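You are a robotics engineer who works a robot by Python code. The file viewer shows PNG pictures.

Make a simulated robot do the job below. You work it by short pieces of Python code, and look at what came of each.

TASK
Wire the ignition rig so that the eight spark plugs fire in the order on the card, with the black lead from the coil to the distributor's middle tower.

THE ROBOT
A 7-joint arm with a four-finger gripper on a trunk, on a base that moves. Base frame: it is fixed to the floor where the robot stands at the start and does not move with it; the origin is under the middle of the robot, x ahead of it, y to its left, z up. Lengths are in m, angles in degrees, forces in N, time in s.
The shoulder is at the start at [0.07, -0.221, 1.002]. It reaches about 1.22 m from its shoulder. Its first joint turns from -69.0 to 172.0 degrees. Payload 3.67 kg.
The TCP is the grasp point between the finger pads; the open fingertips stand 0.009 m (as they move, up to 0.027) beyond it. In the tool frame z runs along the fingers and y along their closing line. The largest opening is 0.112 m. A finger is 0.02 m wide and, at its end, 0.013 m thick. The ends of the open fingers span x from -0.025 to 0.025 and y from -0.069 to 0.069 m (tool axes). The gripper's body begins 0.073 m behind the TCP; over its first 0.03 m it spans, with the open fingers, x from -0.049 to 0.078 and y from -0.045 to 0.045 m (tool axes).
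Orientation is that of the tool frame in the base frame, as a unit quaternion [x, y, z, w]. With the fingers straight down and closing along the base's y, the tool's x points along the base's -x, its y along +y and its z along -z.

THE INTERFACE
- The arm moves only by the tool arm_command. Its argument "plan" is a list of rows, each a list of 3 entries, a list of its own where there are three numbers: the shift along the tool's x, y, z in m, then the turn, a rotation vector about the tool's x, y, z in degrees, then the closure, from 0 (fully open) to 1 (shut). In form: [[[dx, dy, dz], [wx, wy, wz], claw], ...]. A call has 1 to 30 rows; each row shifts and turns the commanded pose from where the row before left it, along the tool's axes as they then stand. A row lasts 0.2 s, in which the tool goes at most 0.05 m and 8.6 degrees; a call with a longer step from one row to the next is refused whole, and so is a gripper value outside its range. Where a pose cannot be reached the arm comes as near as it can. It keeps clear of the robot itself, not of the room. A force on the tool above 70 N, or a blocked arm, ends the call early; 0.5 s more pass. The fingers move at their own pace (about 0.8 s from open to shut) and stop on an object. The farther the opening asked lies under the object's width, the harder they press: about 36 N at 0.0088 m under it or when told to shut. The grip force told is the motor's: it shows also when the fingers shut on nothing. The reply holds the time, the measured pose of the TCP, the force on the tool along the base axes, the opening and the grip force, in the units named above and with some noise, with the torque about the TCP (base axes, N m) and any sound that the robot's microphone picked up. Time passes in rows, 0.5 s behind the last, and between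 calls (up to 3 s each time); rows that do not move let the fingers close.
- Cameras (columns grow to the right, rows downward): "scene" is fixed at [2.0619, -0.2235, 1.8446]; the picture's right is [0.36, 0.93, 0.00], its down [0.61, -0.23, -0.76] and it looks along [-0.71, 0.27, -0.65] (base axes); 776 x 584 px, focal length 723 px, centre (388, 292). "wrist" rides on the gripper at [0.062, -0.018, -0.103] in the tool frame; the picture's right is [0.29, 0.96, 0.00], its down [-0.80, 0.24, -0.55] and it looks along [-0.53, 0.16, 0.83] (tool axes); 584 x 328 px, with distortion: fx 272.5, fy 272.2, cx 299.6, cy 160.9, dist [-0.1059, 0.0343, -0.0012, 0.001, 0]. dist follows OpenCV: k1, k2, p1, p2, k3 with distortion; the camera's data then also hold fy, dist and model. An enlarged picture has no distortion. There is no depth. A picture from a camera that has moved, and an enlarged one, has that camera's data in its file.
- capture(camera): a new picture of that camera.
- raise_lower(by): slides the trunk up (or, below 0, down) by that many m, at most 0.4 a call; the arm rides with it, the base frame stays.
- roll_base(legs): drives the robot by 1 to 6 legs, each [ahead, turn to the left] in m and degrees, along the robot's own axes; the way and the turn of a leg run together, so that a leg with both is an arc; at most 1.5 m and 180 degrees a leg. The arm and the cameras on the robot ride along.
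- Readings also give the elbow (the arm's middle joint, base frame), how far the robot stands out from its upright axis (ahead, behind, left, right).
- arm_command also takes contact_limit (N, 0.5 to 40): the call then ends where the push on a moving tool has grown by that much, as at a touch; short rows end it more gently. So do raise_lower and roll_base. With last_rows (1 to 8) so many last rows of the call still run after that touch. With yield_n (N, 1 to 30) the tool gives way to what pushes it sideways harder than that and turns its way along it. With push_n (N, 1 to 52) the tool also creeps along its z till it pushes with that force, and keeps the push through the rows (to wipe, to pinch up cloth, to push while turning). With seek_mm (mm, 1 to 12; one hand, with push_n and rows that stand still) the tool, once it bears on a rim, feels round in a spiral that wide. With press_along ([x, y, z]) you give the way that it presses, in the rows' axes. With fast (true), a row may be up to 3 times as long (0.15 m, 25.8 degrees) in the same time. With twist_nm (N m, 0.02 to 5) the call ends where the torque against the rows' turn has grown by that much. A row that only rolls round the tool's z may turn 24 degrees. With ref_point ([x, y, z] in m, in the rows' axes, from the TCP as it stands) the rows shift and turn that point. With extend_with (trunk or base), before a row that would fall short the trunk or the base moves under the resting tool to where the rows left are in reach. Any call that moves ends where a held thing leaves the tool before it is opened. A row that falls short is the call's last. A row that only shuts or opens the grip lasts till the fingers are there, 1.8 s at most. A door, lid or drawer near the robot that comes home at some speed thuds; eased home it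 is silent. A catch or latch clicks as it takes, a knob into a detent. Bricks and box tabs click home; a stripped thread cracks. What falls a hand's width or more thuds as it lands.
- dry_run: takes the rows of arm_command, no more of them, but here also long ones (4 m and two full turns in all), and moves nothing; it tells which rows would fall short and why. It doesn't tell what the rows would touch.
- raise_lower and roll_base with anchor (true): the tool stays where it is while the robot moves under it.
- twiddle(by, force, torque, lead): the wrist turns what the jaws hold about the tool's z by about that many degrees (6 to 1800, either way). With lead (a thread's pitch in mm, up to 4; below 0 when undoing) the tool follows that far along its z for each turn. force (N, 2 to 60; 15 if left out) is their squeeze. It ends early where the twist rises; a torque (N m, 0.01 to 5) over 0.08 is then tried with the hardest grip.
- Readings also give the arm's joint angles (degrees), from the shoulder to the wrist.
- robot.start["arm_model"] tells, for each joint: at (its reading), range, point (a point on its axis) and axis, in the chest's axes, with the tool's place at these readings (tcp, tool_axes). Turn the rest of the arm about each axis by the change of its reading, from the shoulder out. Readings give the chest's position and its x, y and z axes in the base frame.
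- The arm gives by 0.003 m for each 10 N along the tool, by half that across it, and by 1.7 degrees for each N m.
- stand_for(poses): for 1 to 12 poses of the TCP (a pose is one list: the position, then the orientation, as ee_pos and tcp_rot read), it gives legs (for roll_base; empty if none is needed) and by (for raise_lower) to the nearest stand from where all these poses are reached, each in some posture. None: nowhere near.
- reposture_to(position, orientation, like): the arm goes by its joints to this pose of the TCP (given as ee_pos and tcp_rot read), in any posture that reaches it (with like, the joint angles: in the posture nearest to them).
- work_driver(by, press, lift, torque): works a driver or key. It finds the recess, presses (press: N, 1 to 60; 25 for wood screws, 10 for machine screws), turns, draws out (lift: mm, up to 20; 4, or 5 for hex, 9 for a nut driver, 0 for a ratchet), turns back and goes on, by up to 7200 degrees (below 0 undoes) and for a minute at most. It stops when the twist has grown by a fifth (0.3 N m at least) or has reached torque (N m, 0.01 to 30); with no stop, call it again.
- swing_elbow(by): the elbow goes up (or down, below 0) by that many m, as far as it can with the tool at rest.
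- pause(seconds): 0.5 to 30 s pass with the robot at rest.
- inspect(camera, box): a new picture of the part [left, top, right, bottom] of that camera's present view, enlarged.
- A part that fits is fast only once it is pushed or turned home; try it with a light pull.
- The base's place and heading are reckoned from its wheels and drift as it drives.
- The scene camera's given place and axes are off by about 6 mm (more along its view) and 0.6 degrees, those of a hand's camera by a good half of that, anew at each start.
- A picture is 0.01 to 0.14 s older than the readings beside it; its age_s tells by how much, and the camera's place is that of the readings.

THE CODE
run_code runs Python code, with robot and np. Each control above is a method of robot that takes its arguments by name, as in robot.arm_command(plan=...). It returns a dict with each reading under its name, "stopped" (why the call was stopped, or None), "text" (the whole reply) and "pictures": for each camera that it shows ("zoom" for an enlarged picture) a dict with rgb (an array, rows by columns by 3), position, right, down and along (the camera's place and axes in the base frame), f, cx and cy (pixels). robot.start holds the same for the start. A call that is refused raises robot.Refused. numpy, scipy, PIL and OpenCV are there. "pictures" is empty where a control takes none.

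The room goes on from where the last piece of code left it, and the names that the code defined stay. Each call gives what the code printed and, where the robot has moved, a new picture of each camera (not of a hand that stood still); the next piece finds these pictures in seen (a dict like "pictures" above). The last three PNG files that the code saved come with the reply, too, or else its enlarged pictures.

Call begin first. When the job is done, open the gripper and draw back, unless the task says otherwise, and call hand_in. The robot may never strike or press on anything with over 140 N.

Request:
begin()

```text
The code runs in /workdir/runs/start0.
t: 0.0
ee_pos: [0.6976, -0.2261, 1.1229]
tcp_rot: [0.0, 1.0, 0.0, 0.0]
ft_force: [0.7, 0.4, 0.7]
wrist_torque: [0.01, 0.0, 0.01]
opening: 0.1119
grip_force: 0.0
joint angles: [164.8, 2.6, 2.1, 97.4, -3.3, -67.5, 2.6]
elbow: [0.2408, -0.2438, 1.4942]
trunk travel left (down, up): [-0.45, 0.39]
robot x, y, heading: [0.001, 0.0001, -0.3]
stands out: [0.749, 0.28, 0.3, 0.303]
chest position: [-0.0007, -0.0012, 1.0019]
chest axes: [[1.0, 0.0, -0.0001], [0.0, 1.0, 0.0003], [0.0001, -0.0003, 1.0]]
at 0 s; pictures: scene, wrist
```

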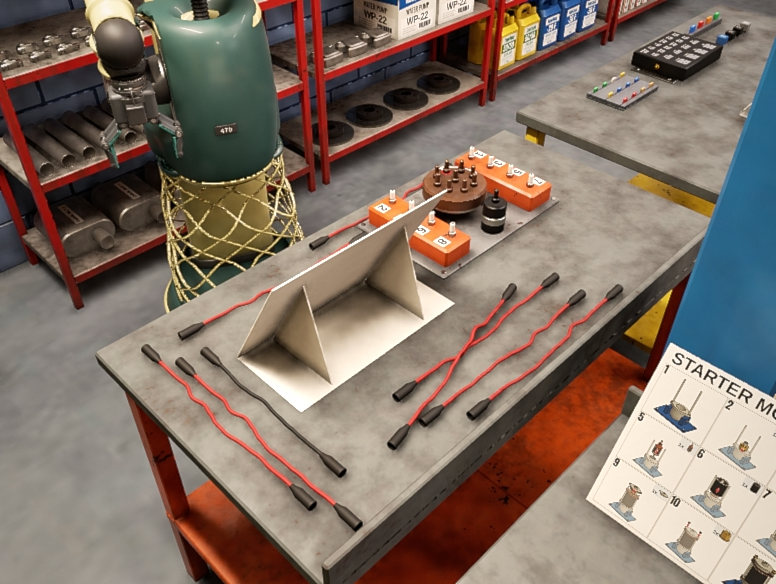

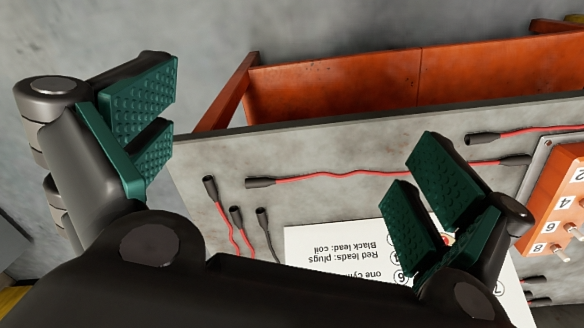

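```python
import json
print({k:v for k,v in robot.start.items() if k not in('pictures',)})
for k,p in robot.start['pictures'].items(): print(k,{a:b for a,b in p.items() if a!='rgb'})
r=robot.inspect(camera='scene',box=[350,130,570,295])
print(r['text'])
r=robot.inspect(camera='scene',box=[120,270,400,540])
r=robot.inspect(camera='scene',box=[370,250,640,460])
```

```text
{'stopped': None, 'text': 't: 0.0\nee_pos: [0.6976, -0.2261, 1.1229]\ntcp_rot: [0.0, 1.0, 0.0, 0.0]\nft_force: [0.7, 0.4, 0.7]\nwrist_torque: [0.01, 0.0, 0.01]\nopening: 0.1119\ngrip_force: 0.0\njoint angles: [164.8, 2.6, 2.1, 97.4, -3.3, -67.5, 2.6]\nelbow: [0.2408, -0.2438, 1.4942]\ntrunk travel left (down, up): [-0.45, 0.39]\nrobot x, y, heading: [0.001, 0.0001, -0.3]\nstands out: [0.749, 0.28, 0.3, 0.303]\nchest position: [-0.0007, -0.0012, 1.0019]\nchest axes: [[1.0, 0.0, -0.0001], [0.0, 1.0, 0.0003], [0.0001, -0.0003, 1.0]]', 't': 0.0, 'ee_pos': [0.6976, -0.2261, 1.1229], 'tcp_rot': [0.0, 1.0, 0.0, 0.0], 'ft_force': [0.7, 0.4, 0.7], 'wrist_torque': [0.01, 0.0, 0.01], 'opening': 0.1119, 'grip_force': 0.0, 'joint angles': [164.8, 2.6, 2.1, 97.4, -3.3, -67.5, 2.6], 'elbow': [0.2408, -0.2438, 1.4942], 'trunk travel left (down, up)': [-0.45, 0.39], 'robot x, y, heading': [0.001, 0.0001, -0.3], 'stands out': [0.749, 0.28, 0.3, 0.303], 'chest position': [-0.0007, -0.0012, 1.0019], 'chest axes': [[1.0, 0.0, -0.0001], [0.0, 1.0, 0.0003], [0.0001, -0.0003, 1.0]], 'arm_model': {'at': [164.82, 2.56, 2.07, 97.39, -3.26, -67.54, 2.58], 'range': [[-66.0, 170.0], [-23.0, 147.0], [-147.0, 147.0], [2.0, 144.0], [-164.0, 164.0], [-115.0, 115.0], [-172.0, 172.0]], 'point': [[0.0699, -0.1359, 0.0001], [0.0699, -0.2212, 0.0002], [0.1106, -0.2281, 0.1506], [0.2411, -0.2429, 0.492], [0.397, -0.238, 0.4671], [0.6983, -0.2245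, 0.3424], [0.6983, -0.2245, 0.2874]], 'axis': [[0.0, -1.0, 0.0003], [0.9651, -0.0001, -0.2618], [0.2615, -0.0443, 0.9642], [-0.0232, 0.9984, 0.0522], [0.9233, 0.0414, -0.3819], [0.045, -0.999, 0.0003], [0.0002, -0.0003, -1.0]], 'slides': [False, False, False, False, False, False, False], 'tcp': [0.6983, -0.2246, 0.1209], 'tool_axes': [[-1.0, 0.0, -0.0002], [0.0, 1.0, -0.0003], [0.0002, -0.0003, -1.0]]}}
scene {'position': array([ 2.0619, -0.2235,  1.8446]), 'right': array([0.3579, 0.9338, 0.    ]), 'down': array([ 0.6069, -0.2326, -0.76  ]), 'along': array([-0.7096,  0.272 , -0.65  ]), 'f': 723.0, 'cx': 388.0, 'cy': 292.0, 'age_s': 0.04}
wrist {'position': array([ 0.6374, -0.2422,  1.2265]), 'right': array([-2.866e-01,  9.580e-01,  2.000e-04]), 'down': array([0.7971, 0.2383, 0.5549]), 'along': array([ 0.5316,  0.1592, -0.8319]), 'f': 272.5, 'cx': 299.6, 'cy': 160.9, 'fy': 272.2, 'dist': array([-0.1059,  0.0343, -0.0012,  0.001 ,  0.    ]), 'model': 'radial', 'age_s': 0.017}
3.53 times; it has an f, cx and cy of its own
at 0 s; pictures: 002_zoom.png, 003_zoom.png, 004_zoom.png
```

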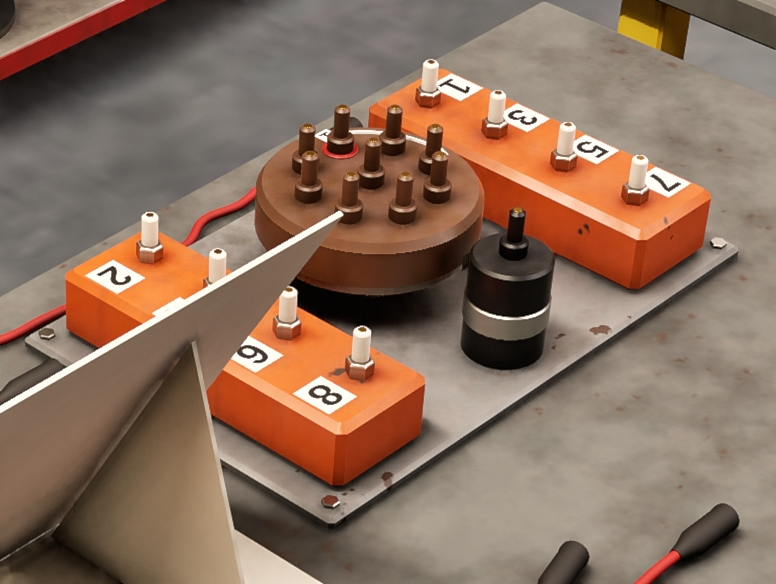

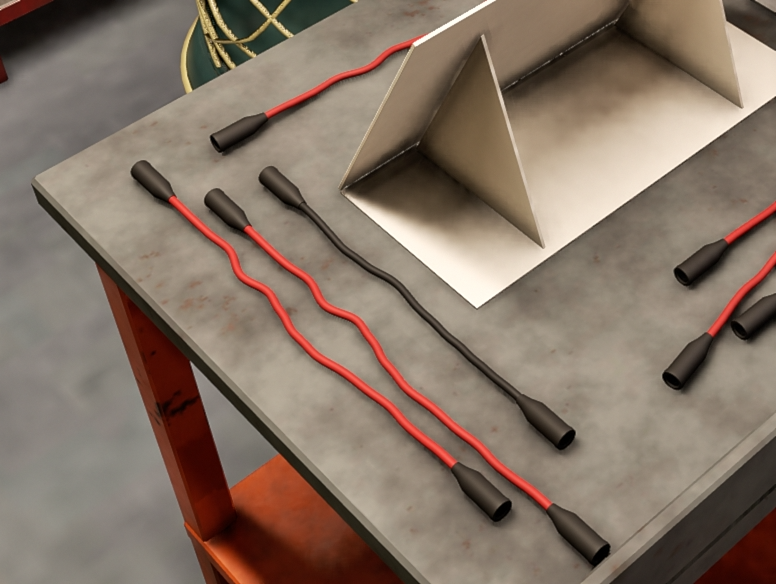

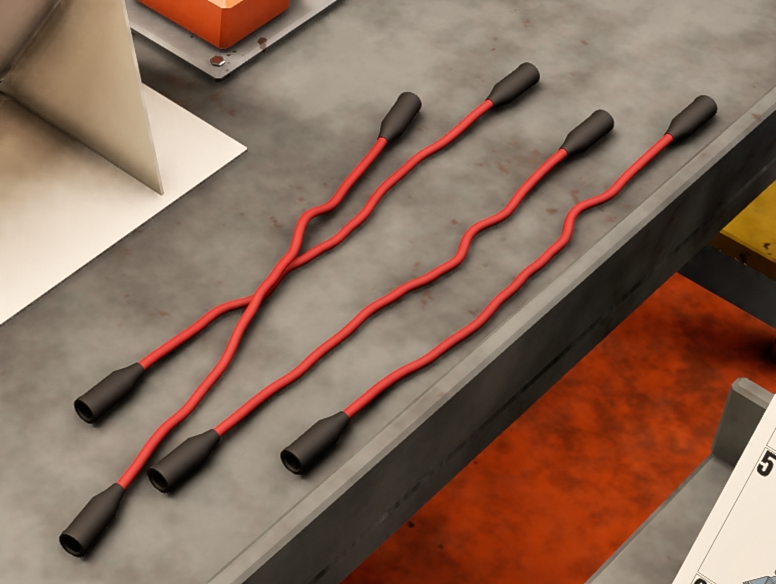

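```python
import cv2
from PIL import Image
from scipy.spatial.transform import Rotation as Rot
def ray(p,u,v):
    if 'dist' in p and p.get('dist') is not None and np.any(np.array(p['dist'])!=0):
        K=np.array([[p['f'],0,p['cx']],[0,p.get('fy',p['f']),p['cy']],[0,0,1.]])
        x,y=cv2.undistortPointsIter(np.array([[[u,v]]],float),K,np.array(p['dist'],float),None,None,(3,100,1e-9))[0,0]
    else:
        x=(u-p['cx'])/p['f']; y=(v-p['cy'])/p.get('fy',p['f'])
    d=np.array(p['right'])*x+np.array(p['down'])*y+np.array(p['along'])
    return np.array(p['position'],float),d/np.linalg.norm(d)
def onz(p,u,v,z):
    o,d=ray(p,u,v); return o+d*(z-o[2])/d[2]
def proj(p,X):
    X=np.atleast_2d(X)-np.array(p['position'])
    c=np.stack([X@p['right'],X@p['down'],X@p['along']],1)
    K=np.array([[p['f'],0,p['cx']],[0,p.get('fy',p['f']),p['cy']],[0,0,1.]])
    d=np.array(p['dist'],float) if p.get('dist') is not None else np.zeros(5)
    return cv2.projectPoints(c,np.zeros(3),np.zeros(3),K,d)[0][:,0].squeeze()
def tri(obs):
    A=np.zeros((3,3));b=np.zeros(3);L=[]
    for p,u,v in obs:
        o,d=ray(p,u,v);M=np.eye(3)-np.outer(d,d);A+=M;b+=M@o;L.append((o,M))
    X=np.linalg.solve(A,b)
    return X,[round(float(np.linalg.norm(M@(X-o))),4) for o,M in L]
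np.set_printoptions(precision=4,suppress=True,linewidth=160)
S0=robot.start['pictures']['scene'];W0=robot.start['pictures']['wrist']
print(tri([(S0,145,348),(W0,208,178)]))
print(tri([(S0,205,350),(W0,261,210)]))
print(tri([(S0,181,336),(W0,246,183)]))
print(tri([(S0,96,355),(W0,170,137)]))
r=robot.inspect(camera='wrist',box=[270,190,540,328])
print({a:b for a,b in r['pictures']['zoom'].items() if a!='rgb'})
```

```text
(array([ 0.9604, -0.311 ,  0.8479]), [0.0034, 0.0034])
(array([ 1.0088, -0.2039,  0.848 ]), [0.0042, 0.0042])
(array([ 0.952 , -0.2423,  0.8477]), [0.0052, 0.0052])
(array([ 0.9155, -0.3991,  0.8183]), [0.0041, 0.0041])
{'position': array([ 0.6374, -0.2422,  1.2265]), 'right': array([-0.2866,  0.958 ,  0.0002]), 'down': array([0.7971, 0.2383, 0.5549]), 'along': array([ 0.5316,  0.1592, -0.8319]), 'f': 545.1, 'cx': 61.8, 'cy': -42.2, 'age_s': 0.017}
at 0 s; pictures: 005_zoom.png
```

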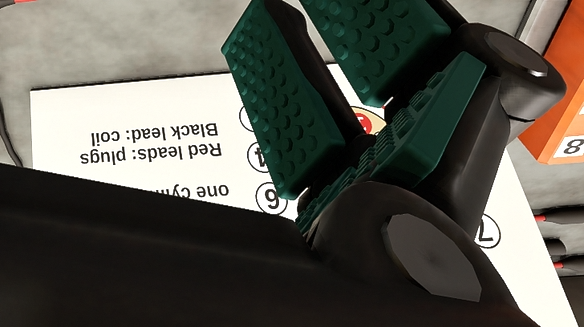

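```python
for n,(u,v) in dict(c_near_r=(96,355),c_near_l=(505,131),c_far_r=(325,575),c_far_l=(705,240),rig1=(357,227),rig2=(444,278),rig3=(559,200),card1=(238,357),card2=(302,411),card3=(454,302),
  A1=(145,348),A2=(312,506),B1=(180,361),B2=(357,526),K1=(205,350),K2=(342,473),C1=(181,336),D1=(312,246),E1=(396,397),E2=(556,276),F1=(392,445),F2=(513,287),G1=(423,420),G2=(582,292),H1=(471,416),H2=(620,288)).items():
    print(n,onz(S0,u,v,0.84))
print(onz(S0,455,175,0.94),onz(S0,496,190,0.95))
im=Image.fromarray(S0['rgb']); 
# top view
def topview(p,z,x0,x1,y0,y1,res=0.001):
    xs=np.arange(x1,x0,-res);ys=np.arange(y1,y0,-res)
    X,Y=np.meshgrid(xs,ys,indexing='ij')
    P=np.stack([X.ravel(),Y.ravel(),np.full(X.size,z)],1)
    uv=proj(p,P).reshape(X.shape+(2,)).astype(np.float32)
    return cv2.remap(p['rgb'],uv[...,0],uv[...,1],cv2.INTER_CUBIC)
Image.fromarray(topview(S0,0.84,0.7,1.7,-0.5,1.0,0.0015)).save('top.png')
```

```text
c_near_r [ 0.938  -0.3994  0.84  ]
c_near_l [0.4177 0.7689 0.84  ]
c_far_r [ 1.5283 -0.1179  0.84  ]
c_far_l [1.0556 0.9546 0.84  ]
rig1 [0.7156 0.2132 0.84  ]
rig2 [0.965  0.3281 0.84  ]
rig3 [0.787  0.7251 0.84  ]
card1 [ 1.042  -0.1433  0.84  ]
card2 [ 1.2165 -0.0645  0.84  ]
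card3 [1.0451 0.315  0.84  ]
A1 [ 0.9524 -0.3083  0.84  ]
A2 [ 1.4102 -0.1029  0.84  ]
B1 [ 1.0127 -0.2497  0.84  ]
B2 [ 1.4693 -0.0478  0.84  ]
K1 [ 1.     -0.1995  0.84  ]
K2 [ 1.3679 -0.039   0.84  ]
C1 [ 0.9435 -0.2372  0.84  ]
D1 [0.7497 0.0915 0.84  ]
E1 [1.2461 0.1049 0.84  ]
E2 [1.0467 0.5605 0.84  ]
F1 [1.3443 0.0589 0.84  ]
F2 [1.0461 0.4544 0.84  ]
G1 [1.313  0.1299 0.84  ]
G2 [1.1136 0.5841 0.84  ]
H1 [1.3353 0.2133 0.84  ]
H2 [1.1315 0.6677 0.84  ]
[0.7322 0.4565 0.94  ] [0.8393 0.5088 0.95  ]
at 0 s; pictures: top.png
```

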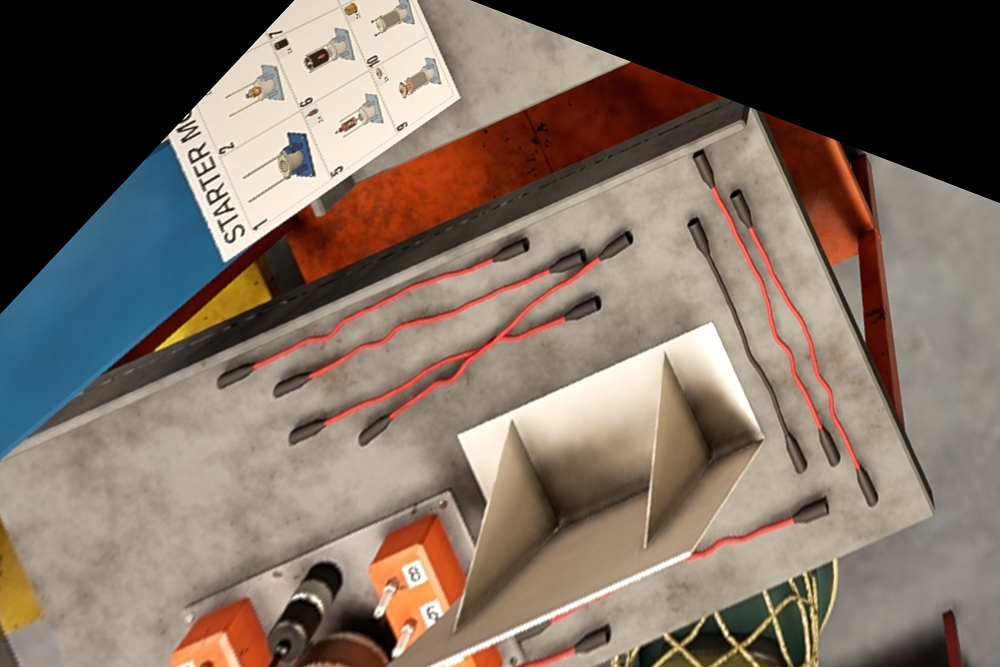

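```python
TH=np.radians(24.3)
U=np.array([np.cos(TH),np.sin(TH),0]);V=np.array([-np.sin(TH),np.cos(TH),0]);Z=np.array([0,0,1.])
def T(u,v,z): return U*u+V*v+Z*z
def toT(X): X=np.array(X); return np.stack([X@U,X@V,X@Z],-1)
ST={'r':robot.start,'claw':0.0}
def upd(r):
    if 'ee_pos' in r: ST['r']=r
    return r
def cur():
    r=ST['r']; return np.array(r['ee_pos']),Rot.from_quat(r['tcp_rot']).as_matrix()
def Rtool(yaw,tilt,roll=0):
    # yaw: table-frame heading (deg) toward which fingers lean; tilt from vertical; roll about tool z (0: camera on the trailing/lower side)
    R0=np.diag([-1.,1,-1])
    return (Rot.from_euler('z',TH+np.radians(yaw))*Rot.from_euler('y',-np.radians(tilt))).as_matrix()@R0@Rot.from_euler('z',np.radians(roll)).as_matrix()
def rows_between(p0,R0,p1,R1,claw,step=0.04,ang=7.5,nmin=1):
    rv=Rot.from_matrix(R0.T@R1).as_rotvec()
    n=int(max(nmin,np.ceil(np.linalg.norm(p1-p0)/step),np.ceil(np.degrees(np.linalg.norm(rv))/ang)))
    rows=[]
    for i in range(n):
        Ri=R0@Rot.from_rotvec(rv*i/n).as_matrix()
        rows.append([(Ri.T@(p1-p0)/n).tolist(),np.degrees(rv/n).tolist(),float(claw)])
    return rows
def brief(r):
    p,R=np.array(r['ee_pos']),Rot.from_quat(r['tcp_rot']).as_matrix()
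    print('t',r['t'],'T',toT(p),'F',r['ft_force'],'op',r['opening'],'gf',r['grip_force'],'q',r['joint angles'],'stop',r['stopped'])
def go(p=None,R=None,claw=None,step=0.04,ang=7.5,quiet=False,nmin=1,**kw):
    p0,R0=cur()
    p=p0 if p is None else np.array(p,float);R=R0 if R is None else R
    if claw is not None: ST['claw']=claw
    rows=rows_between(p0,R0,p,R,ST['claw'],step,ang,nmin)
    while rows:
        r=upd(robot.arm_command(plan=rows[:30],**kw));rows=rows[30:]
        if r['stopped']: break
    p1,R1=cur()
    if not quiet or r['stopped']:
        brief(r);print('   err mm',(p1-p)*1000,'deg',round(np.degrees(Rot.from_matrix(R.T@R1).magnitude()),2))
    return r
p=T(0.55,-0.35,1.2);R=Rtool(0,45)
print(robot.dry_run(plan=rows_between(*cur(),p,R,0))['text'])
r=go(p,R);print(r['text'])
```

```text
every row is in reach
t 2.1 T [ 0.5505 -0.3506  1.1985] F [1.0, -0.6, 0.9] op 0.1119 gf 0.0 q [169.7, 35.1, 39.3, 120.2, -62.7, -38.8, 40.6] stop None
   err mm [ 0.6982 -0.3418 -1.5   ] deg 0.21
t: 2.1
ee_pos: [0.646, -0.093, 1.1985]
tcp_rot: [-0.195, 0.903, 0.079, 0.375]
ft_force: [1.0, -0.6, 0.9]
wrist_torque: [0.02, 0.0, 0.0]
opening: 0.1119
grip_force: 0.0
joint angles: [169.7, 35.1, 39.3, 120.2, -62.7, -38.8, 40.6]
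elbow: [0.1746, -0.4998, 1.4303]
joints allow a turn about the tool's z of: [130.0, -220.0]
trunk travel left (down, up): [-0.45, 0.39]
robot x, y, heading: [0.001, 0.0001, -0.3]
stands out: [0.697, 0.28, 0.3, 0.597]
chest position: [-0.0008, -0.0012, 1.0023]
chest axes: [[1.0, 0.0, 0.0], [0.0, 1.0, 0.0002], [0.0, -0.0002, 1.0]]
at 2 s; pictures: scene, wrist
```

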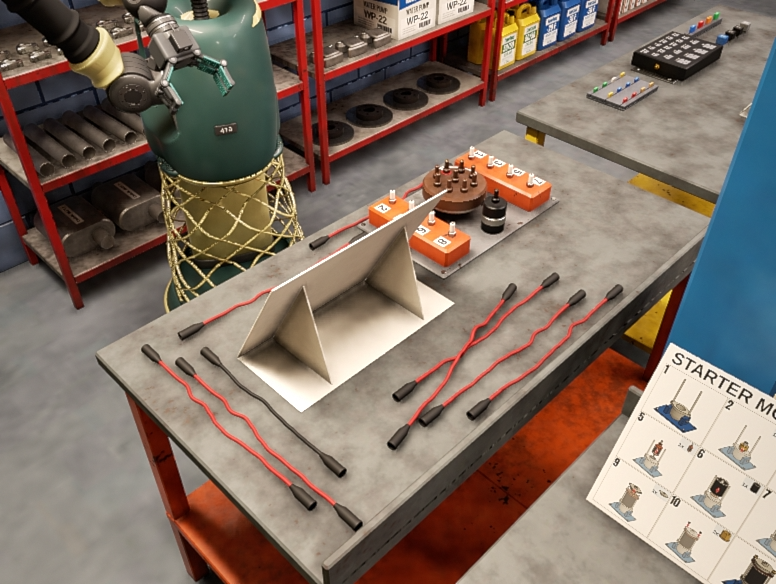

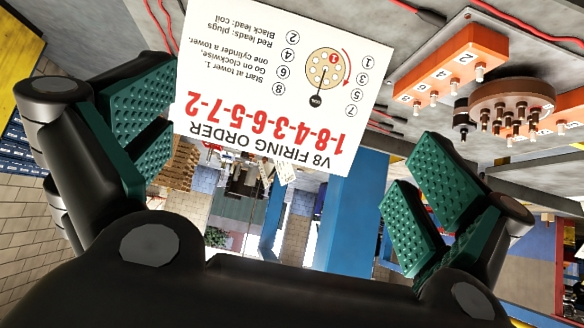

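```python
W1=seen['wrist']
def zoom(cam,box,name=None,rot=0):
    r=robot.inspect(camera=cam,box=[int(b) for b in box]);p=r['pictures']['zoom']
    if name: Image.fromarray(p['rgb']).rotate(rot,expand=True).save(name)
    return p
a=zoom('wrist',[120,0,440,180],'card.png',180)
b=zoom('wrist',[420,55,584,155],'dist.png',180)
```

```text
at 2 s; pictures: card.png, dist.png
```

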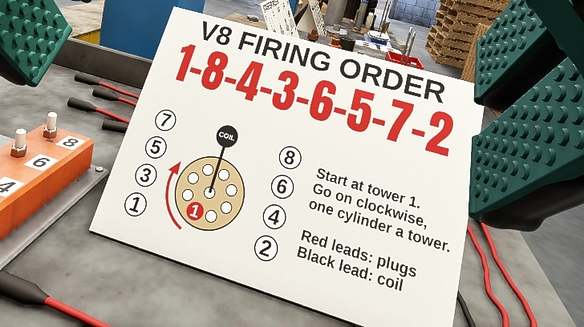

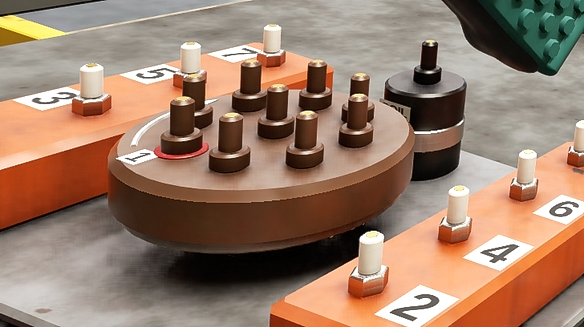

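```python
R0=np.diag([-1.,1,-1])
go([0.6,-0.226,1.2],R0)
r=upd(robot.raise_lower(by=0.1));brief(r)
r=upd(robot.roll_base(legs=[[0,66],[0.333,0],[0,-41.4]]));print(r['text'])
```

```text
t 4.0 T [ 0.4556 -0.451   1.2018] F [0.5, 0.4, 0.1] op 0.1119 gf 0.0 q [157.4, 41.8, 50.2, 103.5, -43.4, -93.2, 45.4] stop None
   err mm [0.8 2.4 1.8] deg 0.53
t 5.8 T [ 0.4555 -0.4513  1.2998] F [0.8, -0.3, -0.2] op 0.1119 gf 0.1 q [156.9, 42.1, 50.7, 103.6, -43.8, -93.5, 45.7] stop None
t: 13.0
ee_pos: [0.7665, 0.3655, 1.2995]
tcp_rot: [-0.227, 0.974, 0.003, -0.002]
ft_force: [0.5, -0.5, -0.4]
wrist_torque: [0.0, 0.02, 0.0]
opening: 0.1119
grip_force: 0.1
joint angles: [157.1, 42.0, 50.5, 103.6, -43.6, -93.3, 45.6]
elbow: [0.5916, -0.0801, 1.4677]
trunk travel left (down, up): [-0.551, 0.289]
robot x, y, heading: [0.125, 0.2981, 25.9]
stands out: [0.658, 0.28, 0.3, 0.647]
chest position: [0.1289, 0.2994, 1.1025]
chest axes: [[0.8972, 0.4417, 0.0], [-0.4417, 0.8972, 0.0007], [0.0003, -0.0006, 1.0]]
at 13 s; pictures: scene, wrist
```

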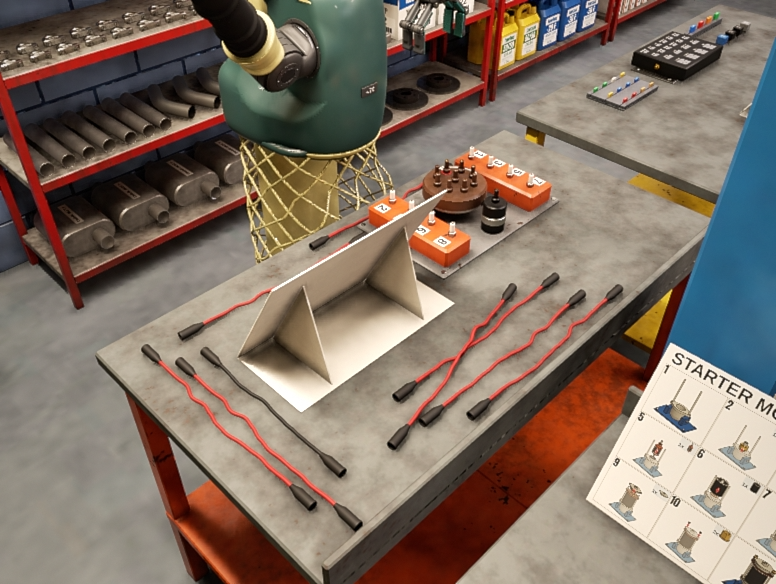

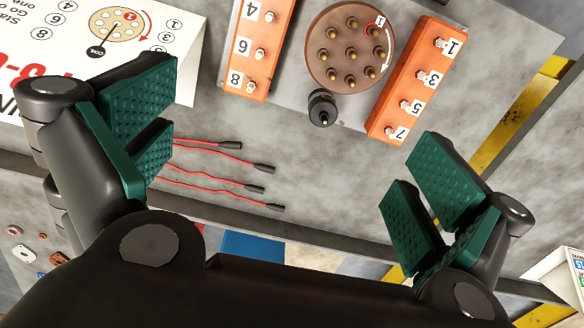

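```python
VIEWS={}
def snap(name,cam='wrist',box=None,save=False):
    if box is None: p=robot.capture(camera=cam)['pictures'][cam]
    else: p=zoom(cam,box)
    p=dict(p);p['tp'],p['tR']=cur();VIEWS[name]=p
    if save: Image.fromarray(p['rgb']).save(name+'.png')
    return p
def zoomat(name,X,half,cam='wrist',save=True):
    p=robot.capture(camera=cam)['pictures'][cam]
    u,v=proj(p,X);H,W=p['rgb'].shape[:2];hh=half*H/W
    u=np.clip(u,half,W-half);v=np.clip(v,hh,H-hh)
    return snap(name,cam,[u-half,v-hh,u+half,v+hh],save)
D=T(0.855,0.115,0.94)
go(T(0.88,0.115,1.15),Rtool(0,0))
r=robot.capture(camera='wrist');print(r['text'],r.keys())
snap('v0');zoomat('z0',D,70)
```

```text
t 14.5 T [0.876  0.1148 1.152 ] F [0.7, -0.6, 0.3] op 0.1119 gf 0.0 q [147.4, 33.9, 48.8, 110.4, -47.4, -75.9, 55.2] stop None
   err mm [-3.5107 -1.844   2.    ] deg 0.3
taken dict_keys(['stopped', 'text', 'taken', 'pictures'])
at 15 s; pictures: scene, wrist, z0.png
```

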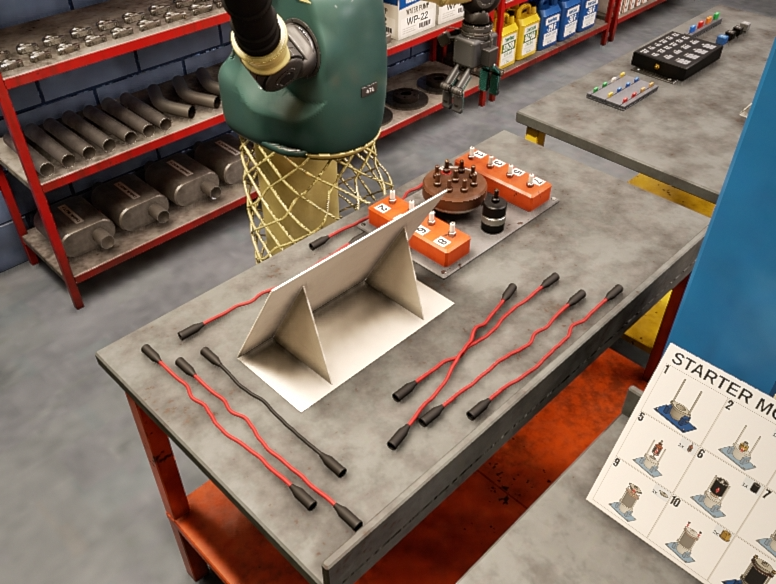

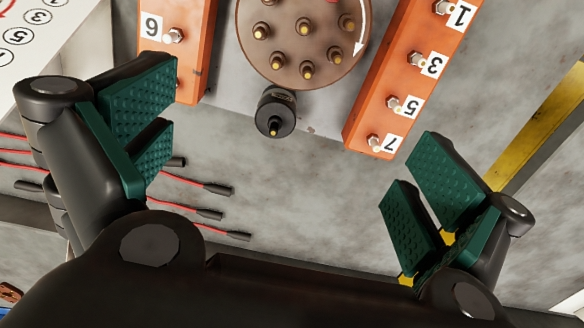

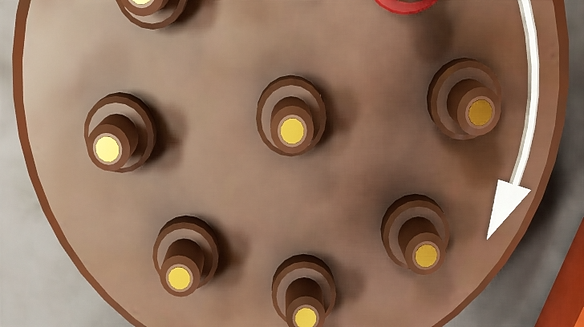

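```python
p=VIEWS['v0']
CAMp=p['tR'].T@(p['position']-p['tp']);CAMR=p['tR'].T@np.stack([p['right'],p['down'],p['along']],1)
print(CAMp,CAMR)
def goc(p,R,n=2,tol=0.0007,**kw):
    r=go(p,R,quiet=True,**kw)
    for i in range(n):
        if r['stopped']: break
        p1,R1=cur()
        if np.linalg.norm(p1-p)<tol and np.degrees(Rot.from_matrix(R.T@R1).magnitude())<0.3: break
        r=go(p,R,quiet=True)
    p1,R1=cur();brief(r);print('   err mm',(p1-p)*1000,'deg',round(np.degrees(Rot.from_matrix(R.T@R1).magnitude()),2))
    return r
def lookpose(X,R,dist,px=(300,110)):
    d=CAMR@np.array([(px[0]-299.6)/272.5,(px[1]-160.9)/272.2,1]);d/=np.linalg.norm(d)
    return X-R@(CAMp+d*dist)
D=T(0.855,0.115,0.94)
for i,(R,dist) in enumerate([(Rtool(0,0),0.25),(Rtool(0,-20),0.25),(Rtool(0,25),0.27),(Rtool(50,15),0.27),(Rtool(-50,15),0.27),(Rtool(-100,10),0.27)]):
    p=lookpose(D,R,dist);print(i,toT(p))
    d=robot.dry_run(plan=rows_between(*cur(),p,R,0))['text'];print(d)
    if 'every row' not in d: continue
    goc(p,R);snap(f'v{i+1}');zoomat(f'z{i+1}',D,85,save=False)
def sheet(names,fn,cols=2):
    ims=[VIEWS[n]['rgb'] if isinstance(n,str) else n for n in names]
    h=max(i.shape[0] for i in ims);w=max(i.shape[1] for i in ims)
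    rows=(len(ims)+cols-1)//cols
    o=np.zeros((h*rows,w*cols,3),np.uint8)
    for k,i in enumerate(ims): o[k//cols*h:k//cols*h+i.shape[0],k%cols*w:k%cols*w+i.shape[1]]=i
    Image.fromarray(o).save(fn)
sheet([n for n in VIEWS if n[0]=='z'][1:],'zs.png');sheet([n for n in VIEWS if n[0]=='v'][1:],'vs.png')
```

```text
[ 0.0603 -0.0174 -0.1034] [[ 0.2881 -0.7983 -0.5288]
 [ 0.9576  0.24    0.1593]
 [-0.0004 -0.5523  0.8336]]
0 [0.8221 0.1039 1.0668]
every row is in reach
t 16.6 T [0.8221 0.1012 1.0675] F [-0.3, -0.8, -0.3] op 0.1119 gf 0.0 q [147.3, 37.3, 45.0, 122.4, -53.0, -67.4, 61.7] stop None
   err mm [ 1.0554 -2.5158  0.6626] deg 0.85
1 [0.8675 0.1039 1.0704]
every row is in reach
t 18.8 T [0.8673 0.1031 1.0705] F [0.4, 0.1, 0.9] op 0.1119 gf 0.0 q [137.7, 33.3, 47.1, 106.6, -38.6, -82.8, 50.2] stop None
   err mm [ 0.1117 -0.7832  0.0728] deg 0.29
2 [0.7571 0.1016 1.0546]
every row is in reach
t 21.8 T [0.757  0.1002 1.0547] F [0.1, -0.4, 0.2] op 0.1119 gf 0.1 q [157.3, 38.7, 42.6, 142.8, -82.4, -55.6, 90.1] stop None
   err mm [ 0.5176 -1.3647  0.0904] deg 0.33
3 [0.8161 0.0478 1.0699]
every row is in reach
t 24.7 T [0.8158 0.0482 1.07  ] F [0.0, 0.6, -0.2] op 0.1119 gf 0.0 q [148.1, 53.6, 46.7, 129.2, -64.4, -63.3, 12.6] stop None
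   err mm [-0.3953  0.2443  0.1271] deg 0.38
4 [0.7956 0.165  1.0699]
every row is in reach
t 28.9 T [0.7937 0.1636 1.0696] F [-0.3, 0.0, 0.6] op 0.1119 gf 0.1 q [157.3, 17.6, 39.8, 126.0, -51.9, -58.8, 118.9] stop None
   err mm [-1.0593 -2.0906 -0.2729] deg 0.61
5 [0.8531 0.1813 1.076 ]
every row is in reach
t 31.3 T [0.8529 0.1807 1.0764] F [0.7, 0.2, -0.4] op 0.1119 gf 0.0 q [154.8, 9.7, 32.6, 112.9, -33.1, -61.5, 149.4] stop None
   err mm [ 0.0756 -0.5648  0.3508] deg 0.26
at 31 s; pictures: scene, wrist, zs.png, vs.png
```

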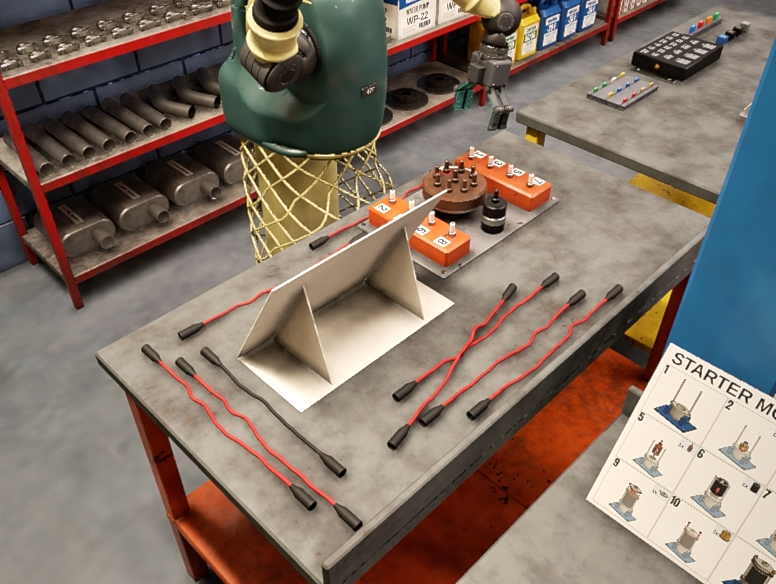

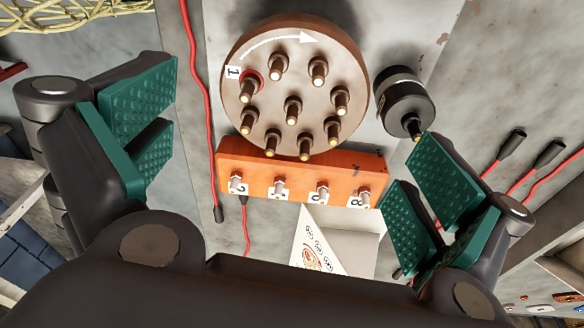

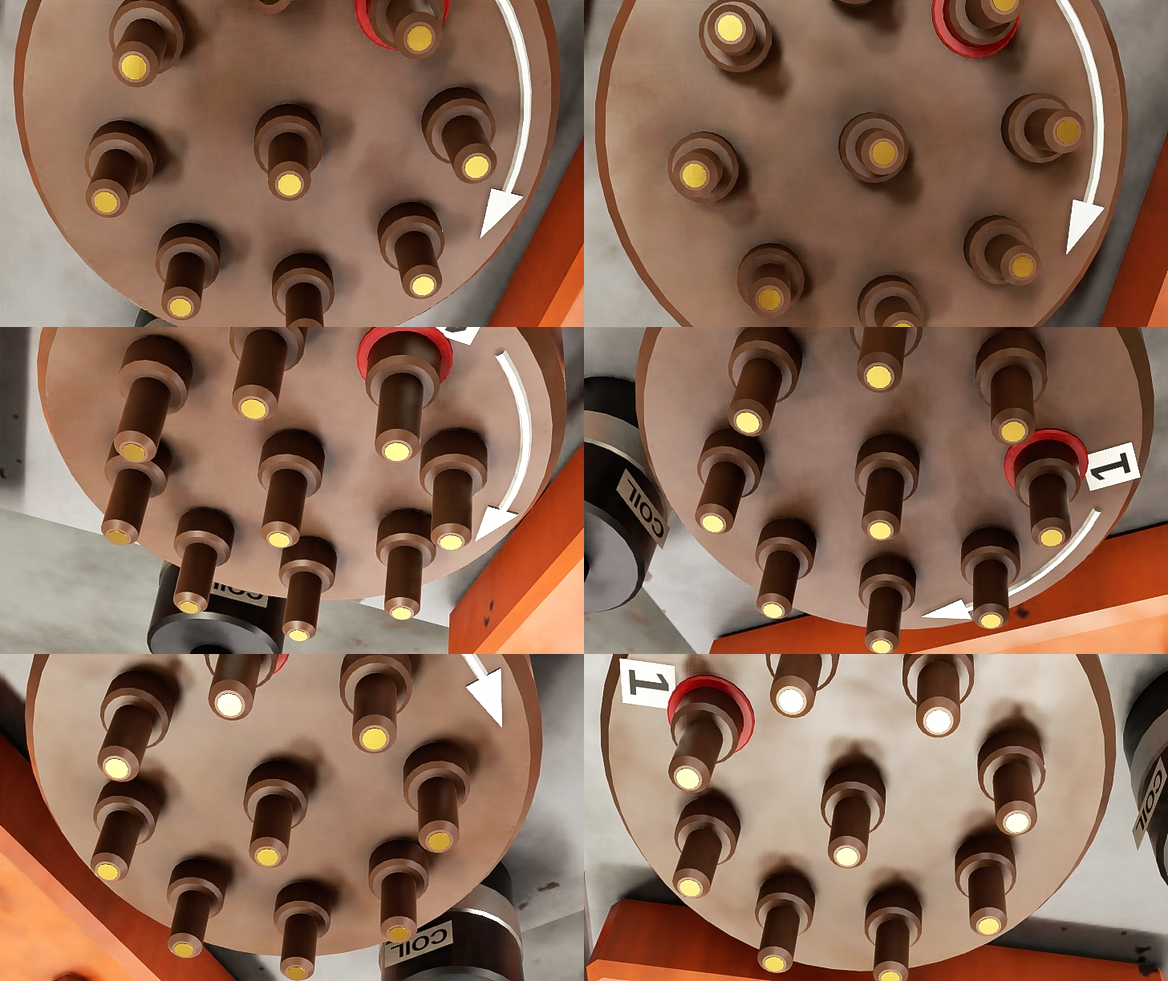

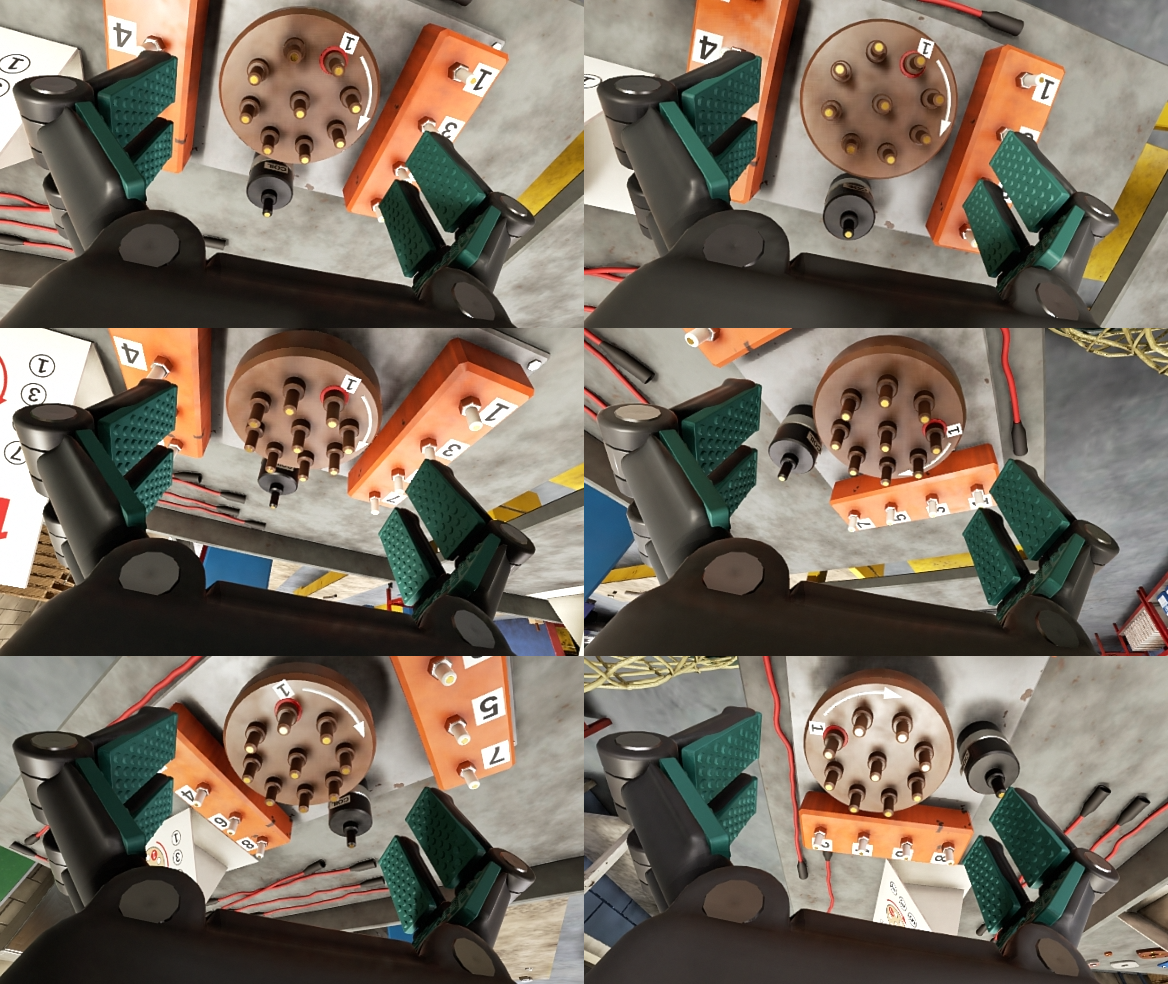

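```python
for i in range(5):
    r=upd(robot.pause(seconds=0.5));p=robot.capture(camera='wrist')['pictures']['wrist']
    print(r['ee_pos'],r['tcp_rot'],r['joint angles'],p['position'],p['along'],r['chest position'])
for n,p in VIEWS.items():
    print(n,p['tR'].T@(p['position']-p['tp']),p['tR'].T@p['along'],p['tR'].T@p['right'])
print(r['text'])
```

```text
[0.7032, 0.5156, 1.0762] [0.61, 0.788, -0.054, 0.07] [154.8, 9.7, 32.6, 112.9, -33.2, -61.5, 149.4] [0.6656 0.5883 1.1655] [ 0.3201 -0.6071 -0.7273] [0.1285, 0.2988, 1.1022]
[0.7032, 0.5155, 1.0762] [0.61, 0.788, -0.054, 0.07] [154.8, 9.7, 32.6, 112.9, -33.2, -61.5, 149.4] [0.6656 0.5882 1.1655] [ 0.32   -0.6071 -0.7273] [0.1285, 0.2988, 1.1022]
[0.7032, 0.5155, 1.0762] [0.61, 0.788, -0.054, 0.07] [154.8, 9.7, 32.6, 112.9, -33.2, -61.5, 149.4] [0.6656 0.5882 1.1655] [ 0.3201 -0.6071 -0.7273] [0.1285, 0.2988, 1.1022]
[0.7032, 0.5156, 1.0762] [0.61, 0.788, -0.054, 0.07] [154.8, 9.7, 32.6, 112.9, -33.2, -61.5, 149.4] [0.6656 0.5882 1.1655] [ 0.3201 -0.6071 -0.7273] [0.1285, 0.2988, 1.1022]
[0.7032, 0.5155, 1.0762] [0.61, 0.788, -0.054, 0.07] [154.8, 9.7, 32.6, 112.9, -33.2, -61.5, 149.4] [0.6656 0.5882 1.1655] [ 0.3201 -0.6071 -0.7273] [0.1285, 0.2988, 1.1022]
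v0 [ 0.0603 -0.0174 -0.1034] [-0.5288  0.1593  0.8336] [ 0.2881  0.9576 -0.0004]
z0 [ 0.0603 -0.0174 -0.1034] [-0.5288  0.1593  0.8336] [ 0.2881  0.9576 -0.0004]
v1 [ 0.0602 -0.0179 -0.1028] [-0.5319  0.1588  0.8319] [0.2878 0.9577 0.0014]
z1 [ 0.0602 -0.0179 -0.1028] [-0.5319  0.1588  0.8319] [0.2878 0.9577 0.0014]
v2 [ 0.0615 -0.0168 -0.1037] [-0.53    0.1599  0.8328] [ 0.2868  0.958  -0.0015]
z2 [ 0.0615 -0.0168 -0.1037] [-0.53    0.1599  0.8328] [ 0.2868  0.958  -0.0015]
v3 [ 0.0605 -0.0171 -0.1034] [-0.5312  0.1591  0.8321] [0.2888 0.9573 0.0012]
z3 [ 0.0605 -0.0171 -0.1034] [-0.5312  0.1591  0.8321] [0.2888 0.9573 0.0012]
v4 [ 0.0609 -0.0178 -0.1039] [-0.5305  0.1563  0.8332] [0.2873 0.9578 0.0032]
z4 [ 0.0609 -0.0178 -0.1039] [-0.5305  0.1563  0.8332] [0.2873 0.9578 0.0032]
v5 [ 0.0589 -0.0173 -0.1046] [-0.53    0.1628  0.8321] [ 0.2889  0.9573 -0.0032]
z5 [ 0.0589 -0.0173 -0.1046] [-0.53    0.1628  0.8321] [ 0.2889  0.9573 -0.0032]
v6 [ 0.0628 -0.0182 -0.1021] [-0.5294  0.1574  0.8337] [0.2859 0.9583 0.0006]
z6 [ 0.0628 -0.0182 -0.1021] [-0.5294  0.1574  0.8337] [0.2859 0.9583 0.0006]
t: 33.8
ee_pos: [0.7032, 0.5155, 1.0762]
tcp_rot: [0.61, 0.788, -0.054, 0.07]
ft_force: [0.3, -0.2, 0.0]
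mean force: [-0.13, 0.01, 0.05]
wrist_torque: [0.0, 0.0, 0.01]
opening: 0.1119
grip_force: 0.0
joint angles: [154.8, 9.7, 32.6, 112.9, -33.2, -61.5, 149.4]
elbow: [0.5409, 0.1774, 1.5569]
trunk travel left (down, up): [-0.551, 0.289]
robot x, y, heading: [0.1251, 0.2982, 26.0]
stands out: [0.694, 0.28, 0.3, 0.372]
chest position: [0.1285, 0.2988, 1.1022]
chest axes: [[0.8968, 0.4424, -0.0002], [-0.4424, 0.8968, 0.0002], [0.0002, -0.0002, 1.0]]
at 34 s; pictures: scene, wrist
```

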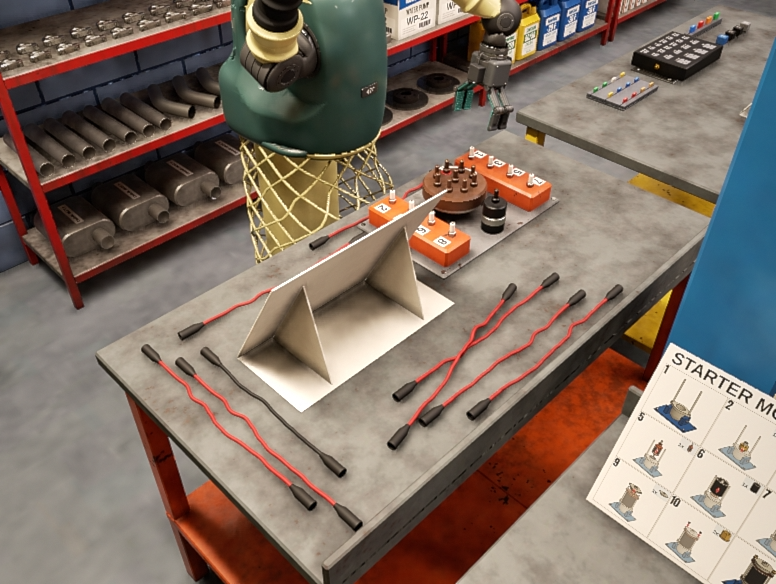

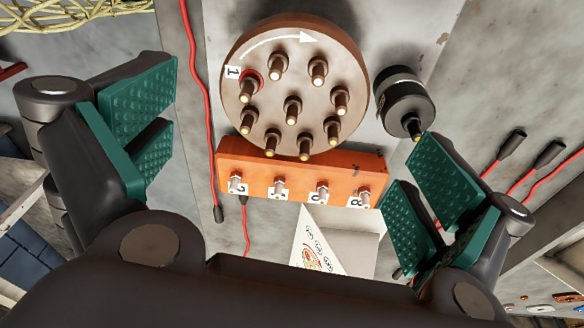

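```python
p=snap('tmp');tp,tR=cur()
CAMp=tR.T@(p['position']-tp);CAMR=tR.T@np.stack([p['right'],p['down'],p['along']],1);print(CAMp,CAMR)
OB={'z1':((0,0),dict(T1=(419,38),T2=(477,167),T3=(422,286),T5=(180,307),T6=(105,201),T7=(133,66),C=(289,185))),
'z2':((584,0),dict(T2=(1067,131),T3=(1021,266),T5=(769,299),T6=(694,175),T7=(730,27),C=(883,153))),
'z3':((0,327),dict(T1=(397,451),T2=(450,541),T3=(401,612),T4=(298,635),T5=(189,607),T6=(117,536),T7=(133,452),T8=(252,408),C=(279,539))),
'z4':((584,327),dict(T1=(1051,537),T2=(989,621),T3=(880,646),T4=(772,610),T5=(713,523),T6=(746,422),T7=(878,377),T8=(1013,431),C=(879,530))),
'z5':((0,654),dict(T1=(229,704),T2=(374,737),T3=(439,840),T4=(398,934),T5=(296,972),T6=(183,949),T7=(107,871),T8=(117,768),C=(267,856))),
'z6':((584,654),dict(T1=(687,777),T2=(790,701),T3=(937,720),T4=(1016,822),T5=(988,926),T7=(774,964),T8=(690,887),C=(846,856)))}
TIP={}
for n in ['C']+[f'T{i}' for i in range(1,9)]:
    obs=[(VIEWS[k],d[n][0]-o[0],d[n][1]-o[1]) for k,(o,d) in OB.items() if n in d]
    X,res=tri(obs);TIP[n]=X;print(n,toT(X),res,np.linalg.norm(X-TIP['C']))
for n,obs in dict(coil=[('v1',267,213),('v2',848-584,234),('v4',781-584,478-328),('v5',352,843-656),('v6',1001-584,795-656)],
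  P1=[('v1',468,75),('v2',1043-584,80),('v3',478,424-328)],P7=[('v3',373,512-328),('v4',853-584,527-328),('v5',474,785-656)],
  P2=[('v6',819-584,847-656)],P8=[('v6',948-584,862-656),('v5',258,856-656),('v4',693-584,342-328)]).items():
    if len(obs)>1:
        X,res=tri([(VIEWS[k],u,v) for k,u,v in obs]);TIP[n]=X;print(n,toT(X),res)
    else: print(n,toT(onz(VIEWS[obs[0][0]],*obs[0][1:],TIP['P1'][2])))
```

```text
[ 0.0628 -0.0182 -0.102 ] [[ 0.2861 -0.7987 -0.5295]
 [ 0.9582  0.2388  0.1575]
 [ 0.0006 -0.5523  0.8336]]
C [0.8502 0.1127 0.9599] [0.0016, 0.0001, 0.0012, 0.0018, 0.0009, 0.0043] 0.0
T1 [0.8071 0.1311 0.9599] [0.0018, 0.0014, 0.0016, 0.0012, 0.0044] 0.046828083379999365
T2 [0.8326 0.1562 0.9599] [0.0016, 0.0002, 0.0013, 0.002, 0.0009, 0.0042] 0.04687642076925715
T3 [0.8685 0.1557 0.9596] [0.0017, 0.0001, 0.0013, 0.0018, 0.0007, 0.0043] 0.04680632599771433
T4 [0.8931 0.1304 0.9599] [0.0014, 0.0021, 0.0009, 0.0038] 0.046459378722242685
T5 [0.8931 0.0944 0.9598] [0.0013, 0.0003, 0.0012, 0.0015, 0.0008, 0.0039] 0.046663243751664724
T6 [0.8682 0.0687 0.9605] [0.0004, 0.0006, 0.0003, 0.0012, 0.0014] 0.04748575011611641
T7 [0.8318 0.0696 0.9602] [0.0015, 0.0001, 0.0013, 0.0018, 0.0009, 0.0042] 0.046814420103458286
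T8 [0.8064 0.0956 0.9601] [0.0018, 0.002, 0.0009, 0.0039] 0.04693971339566064
coil [0.9734 0.1116 0.9566] [0.0009, 0.0008, 0.003, 0.0016, 0.0029]
P1 [0.7823 0.2568 0.9327] [0.0053, 0.0037, 0.0016]
P7 [0.9692 0.2546 0.9321] [0.0023, 0.0027, 0.0015]
P2 [ 0.7821 -0.0267  0.9327]
P8 [ 0.9625 -0.0308  0.9351] [0.0044, 0.0017, 0.0033]
at 34 s; pictures: none, as the robot has not moved
```

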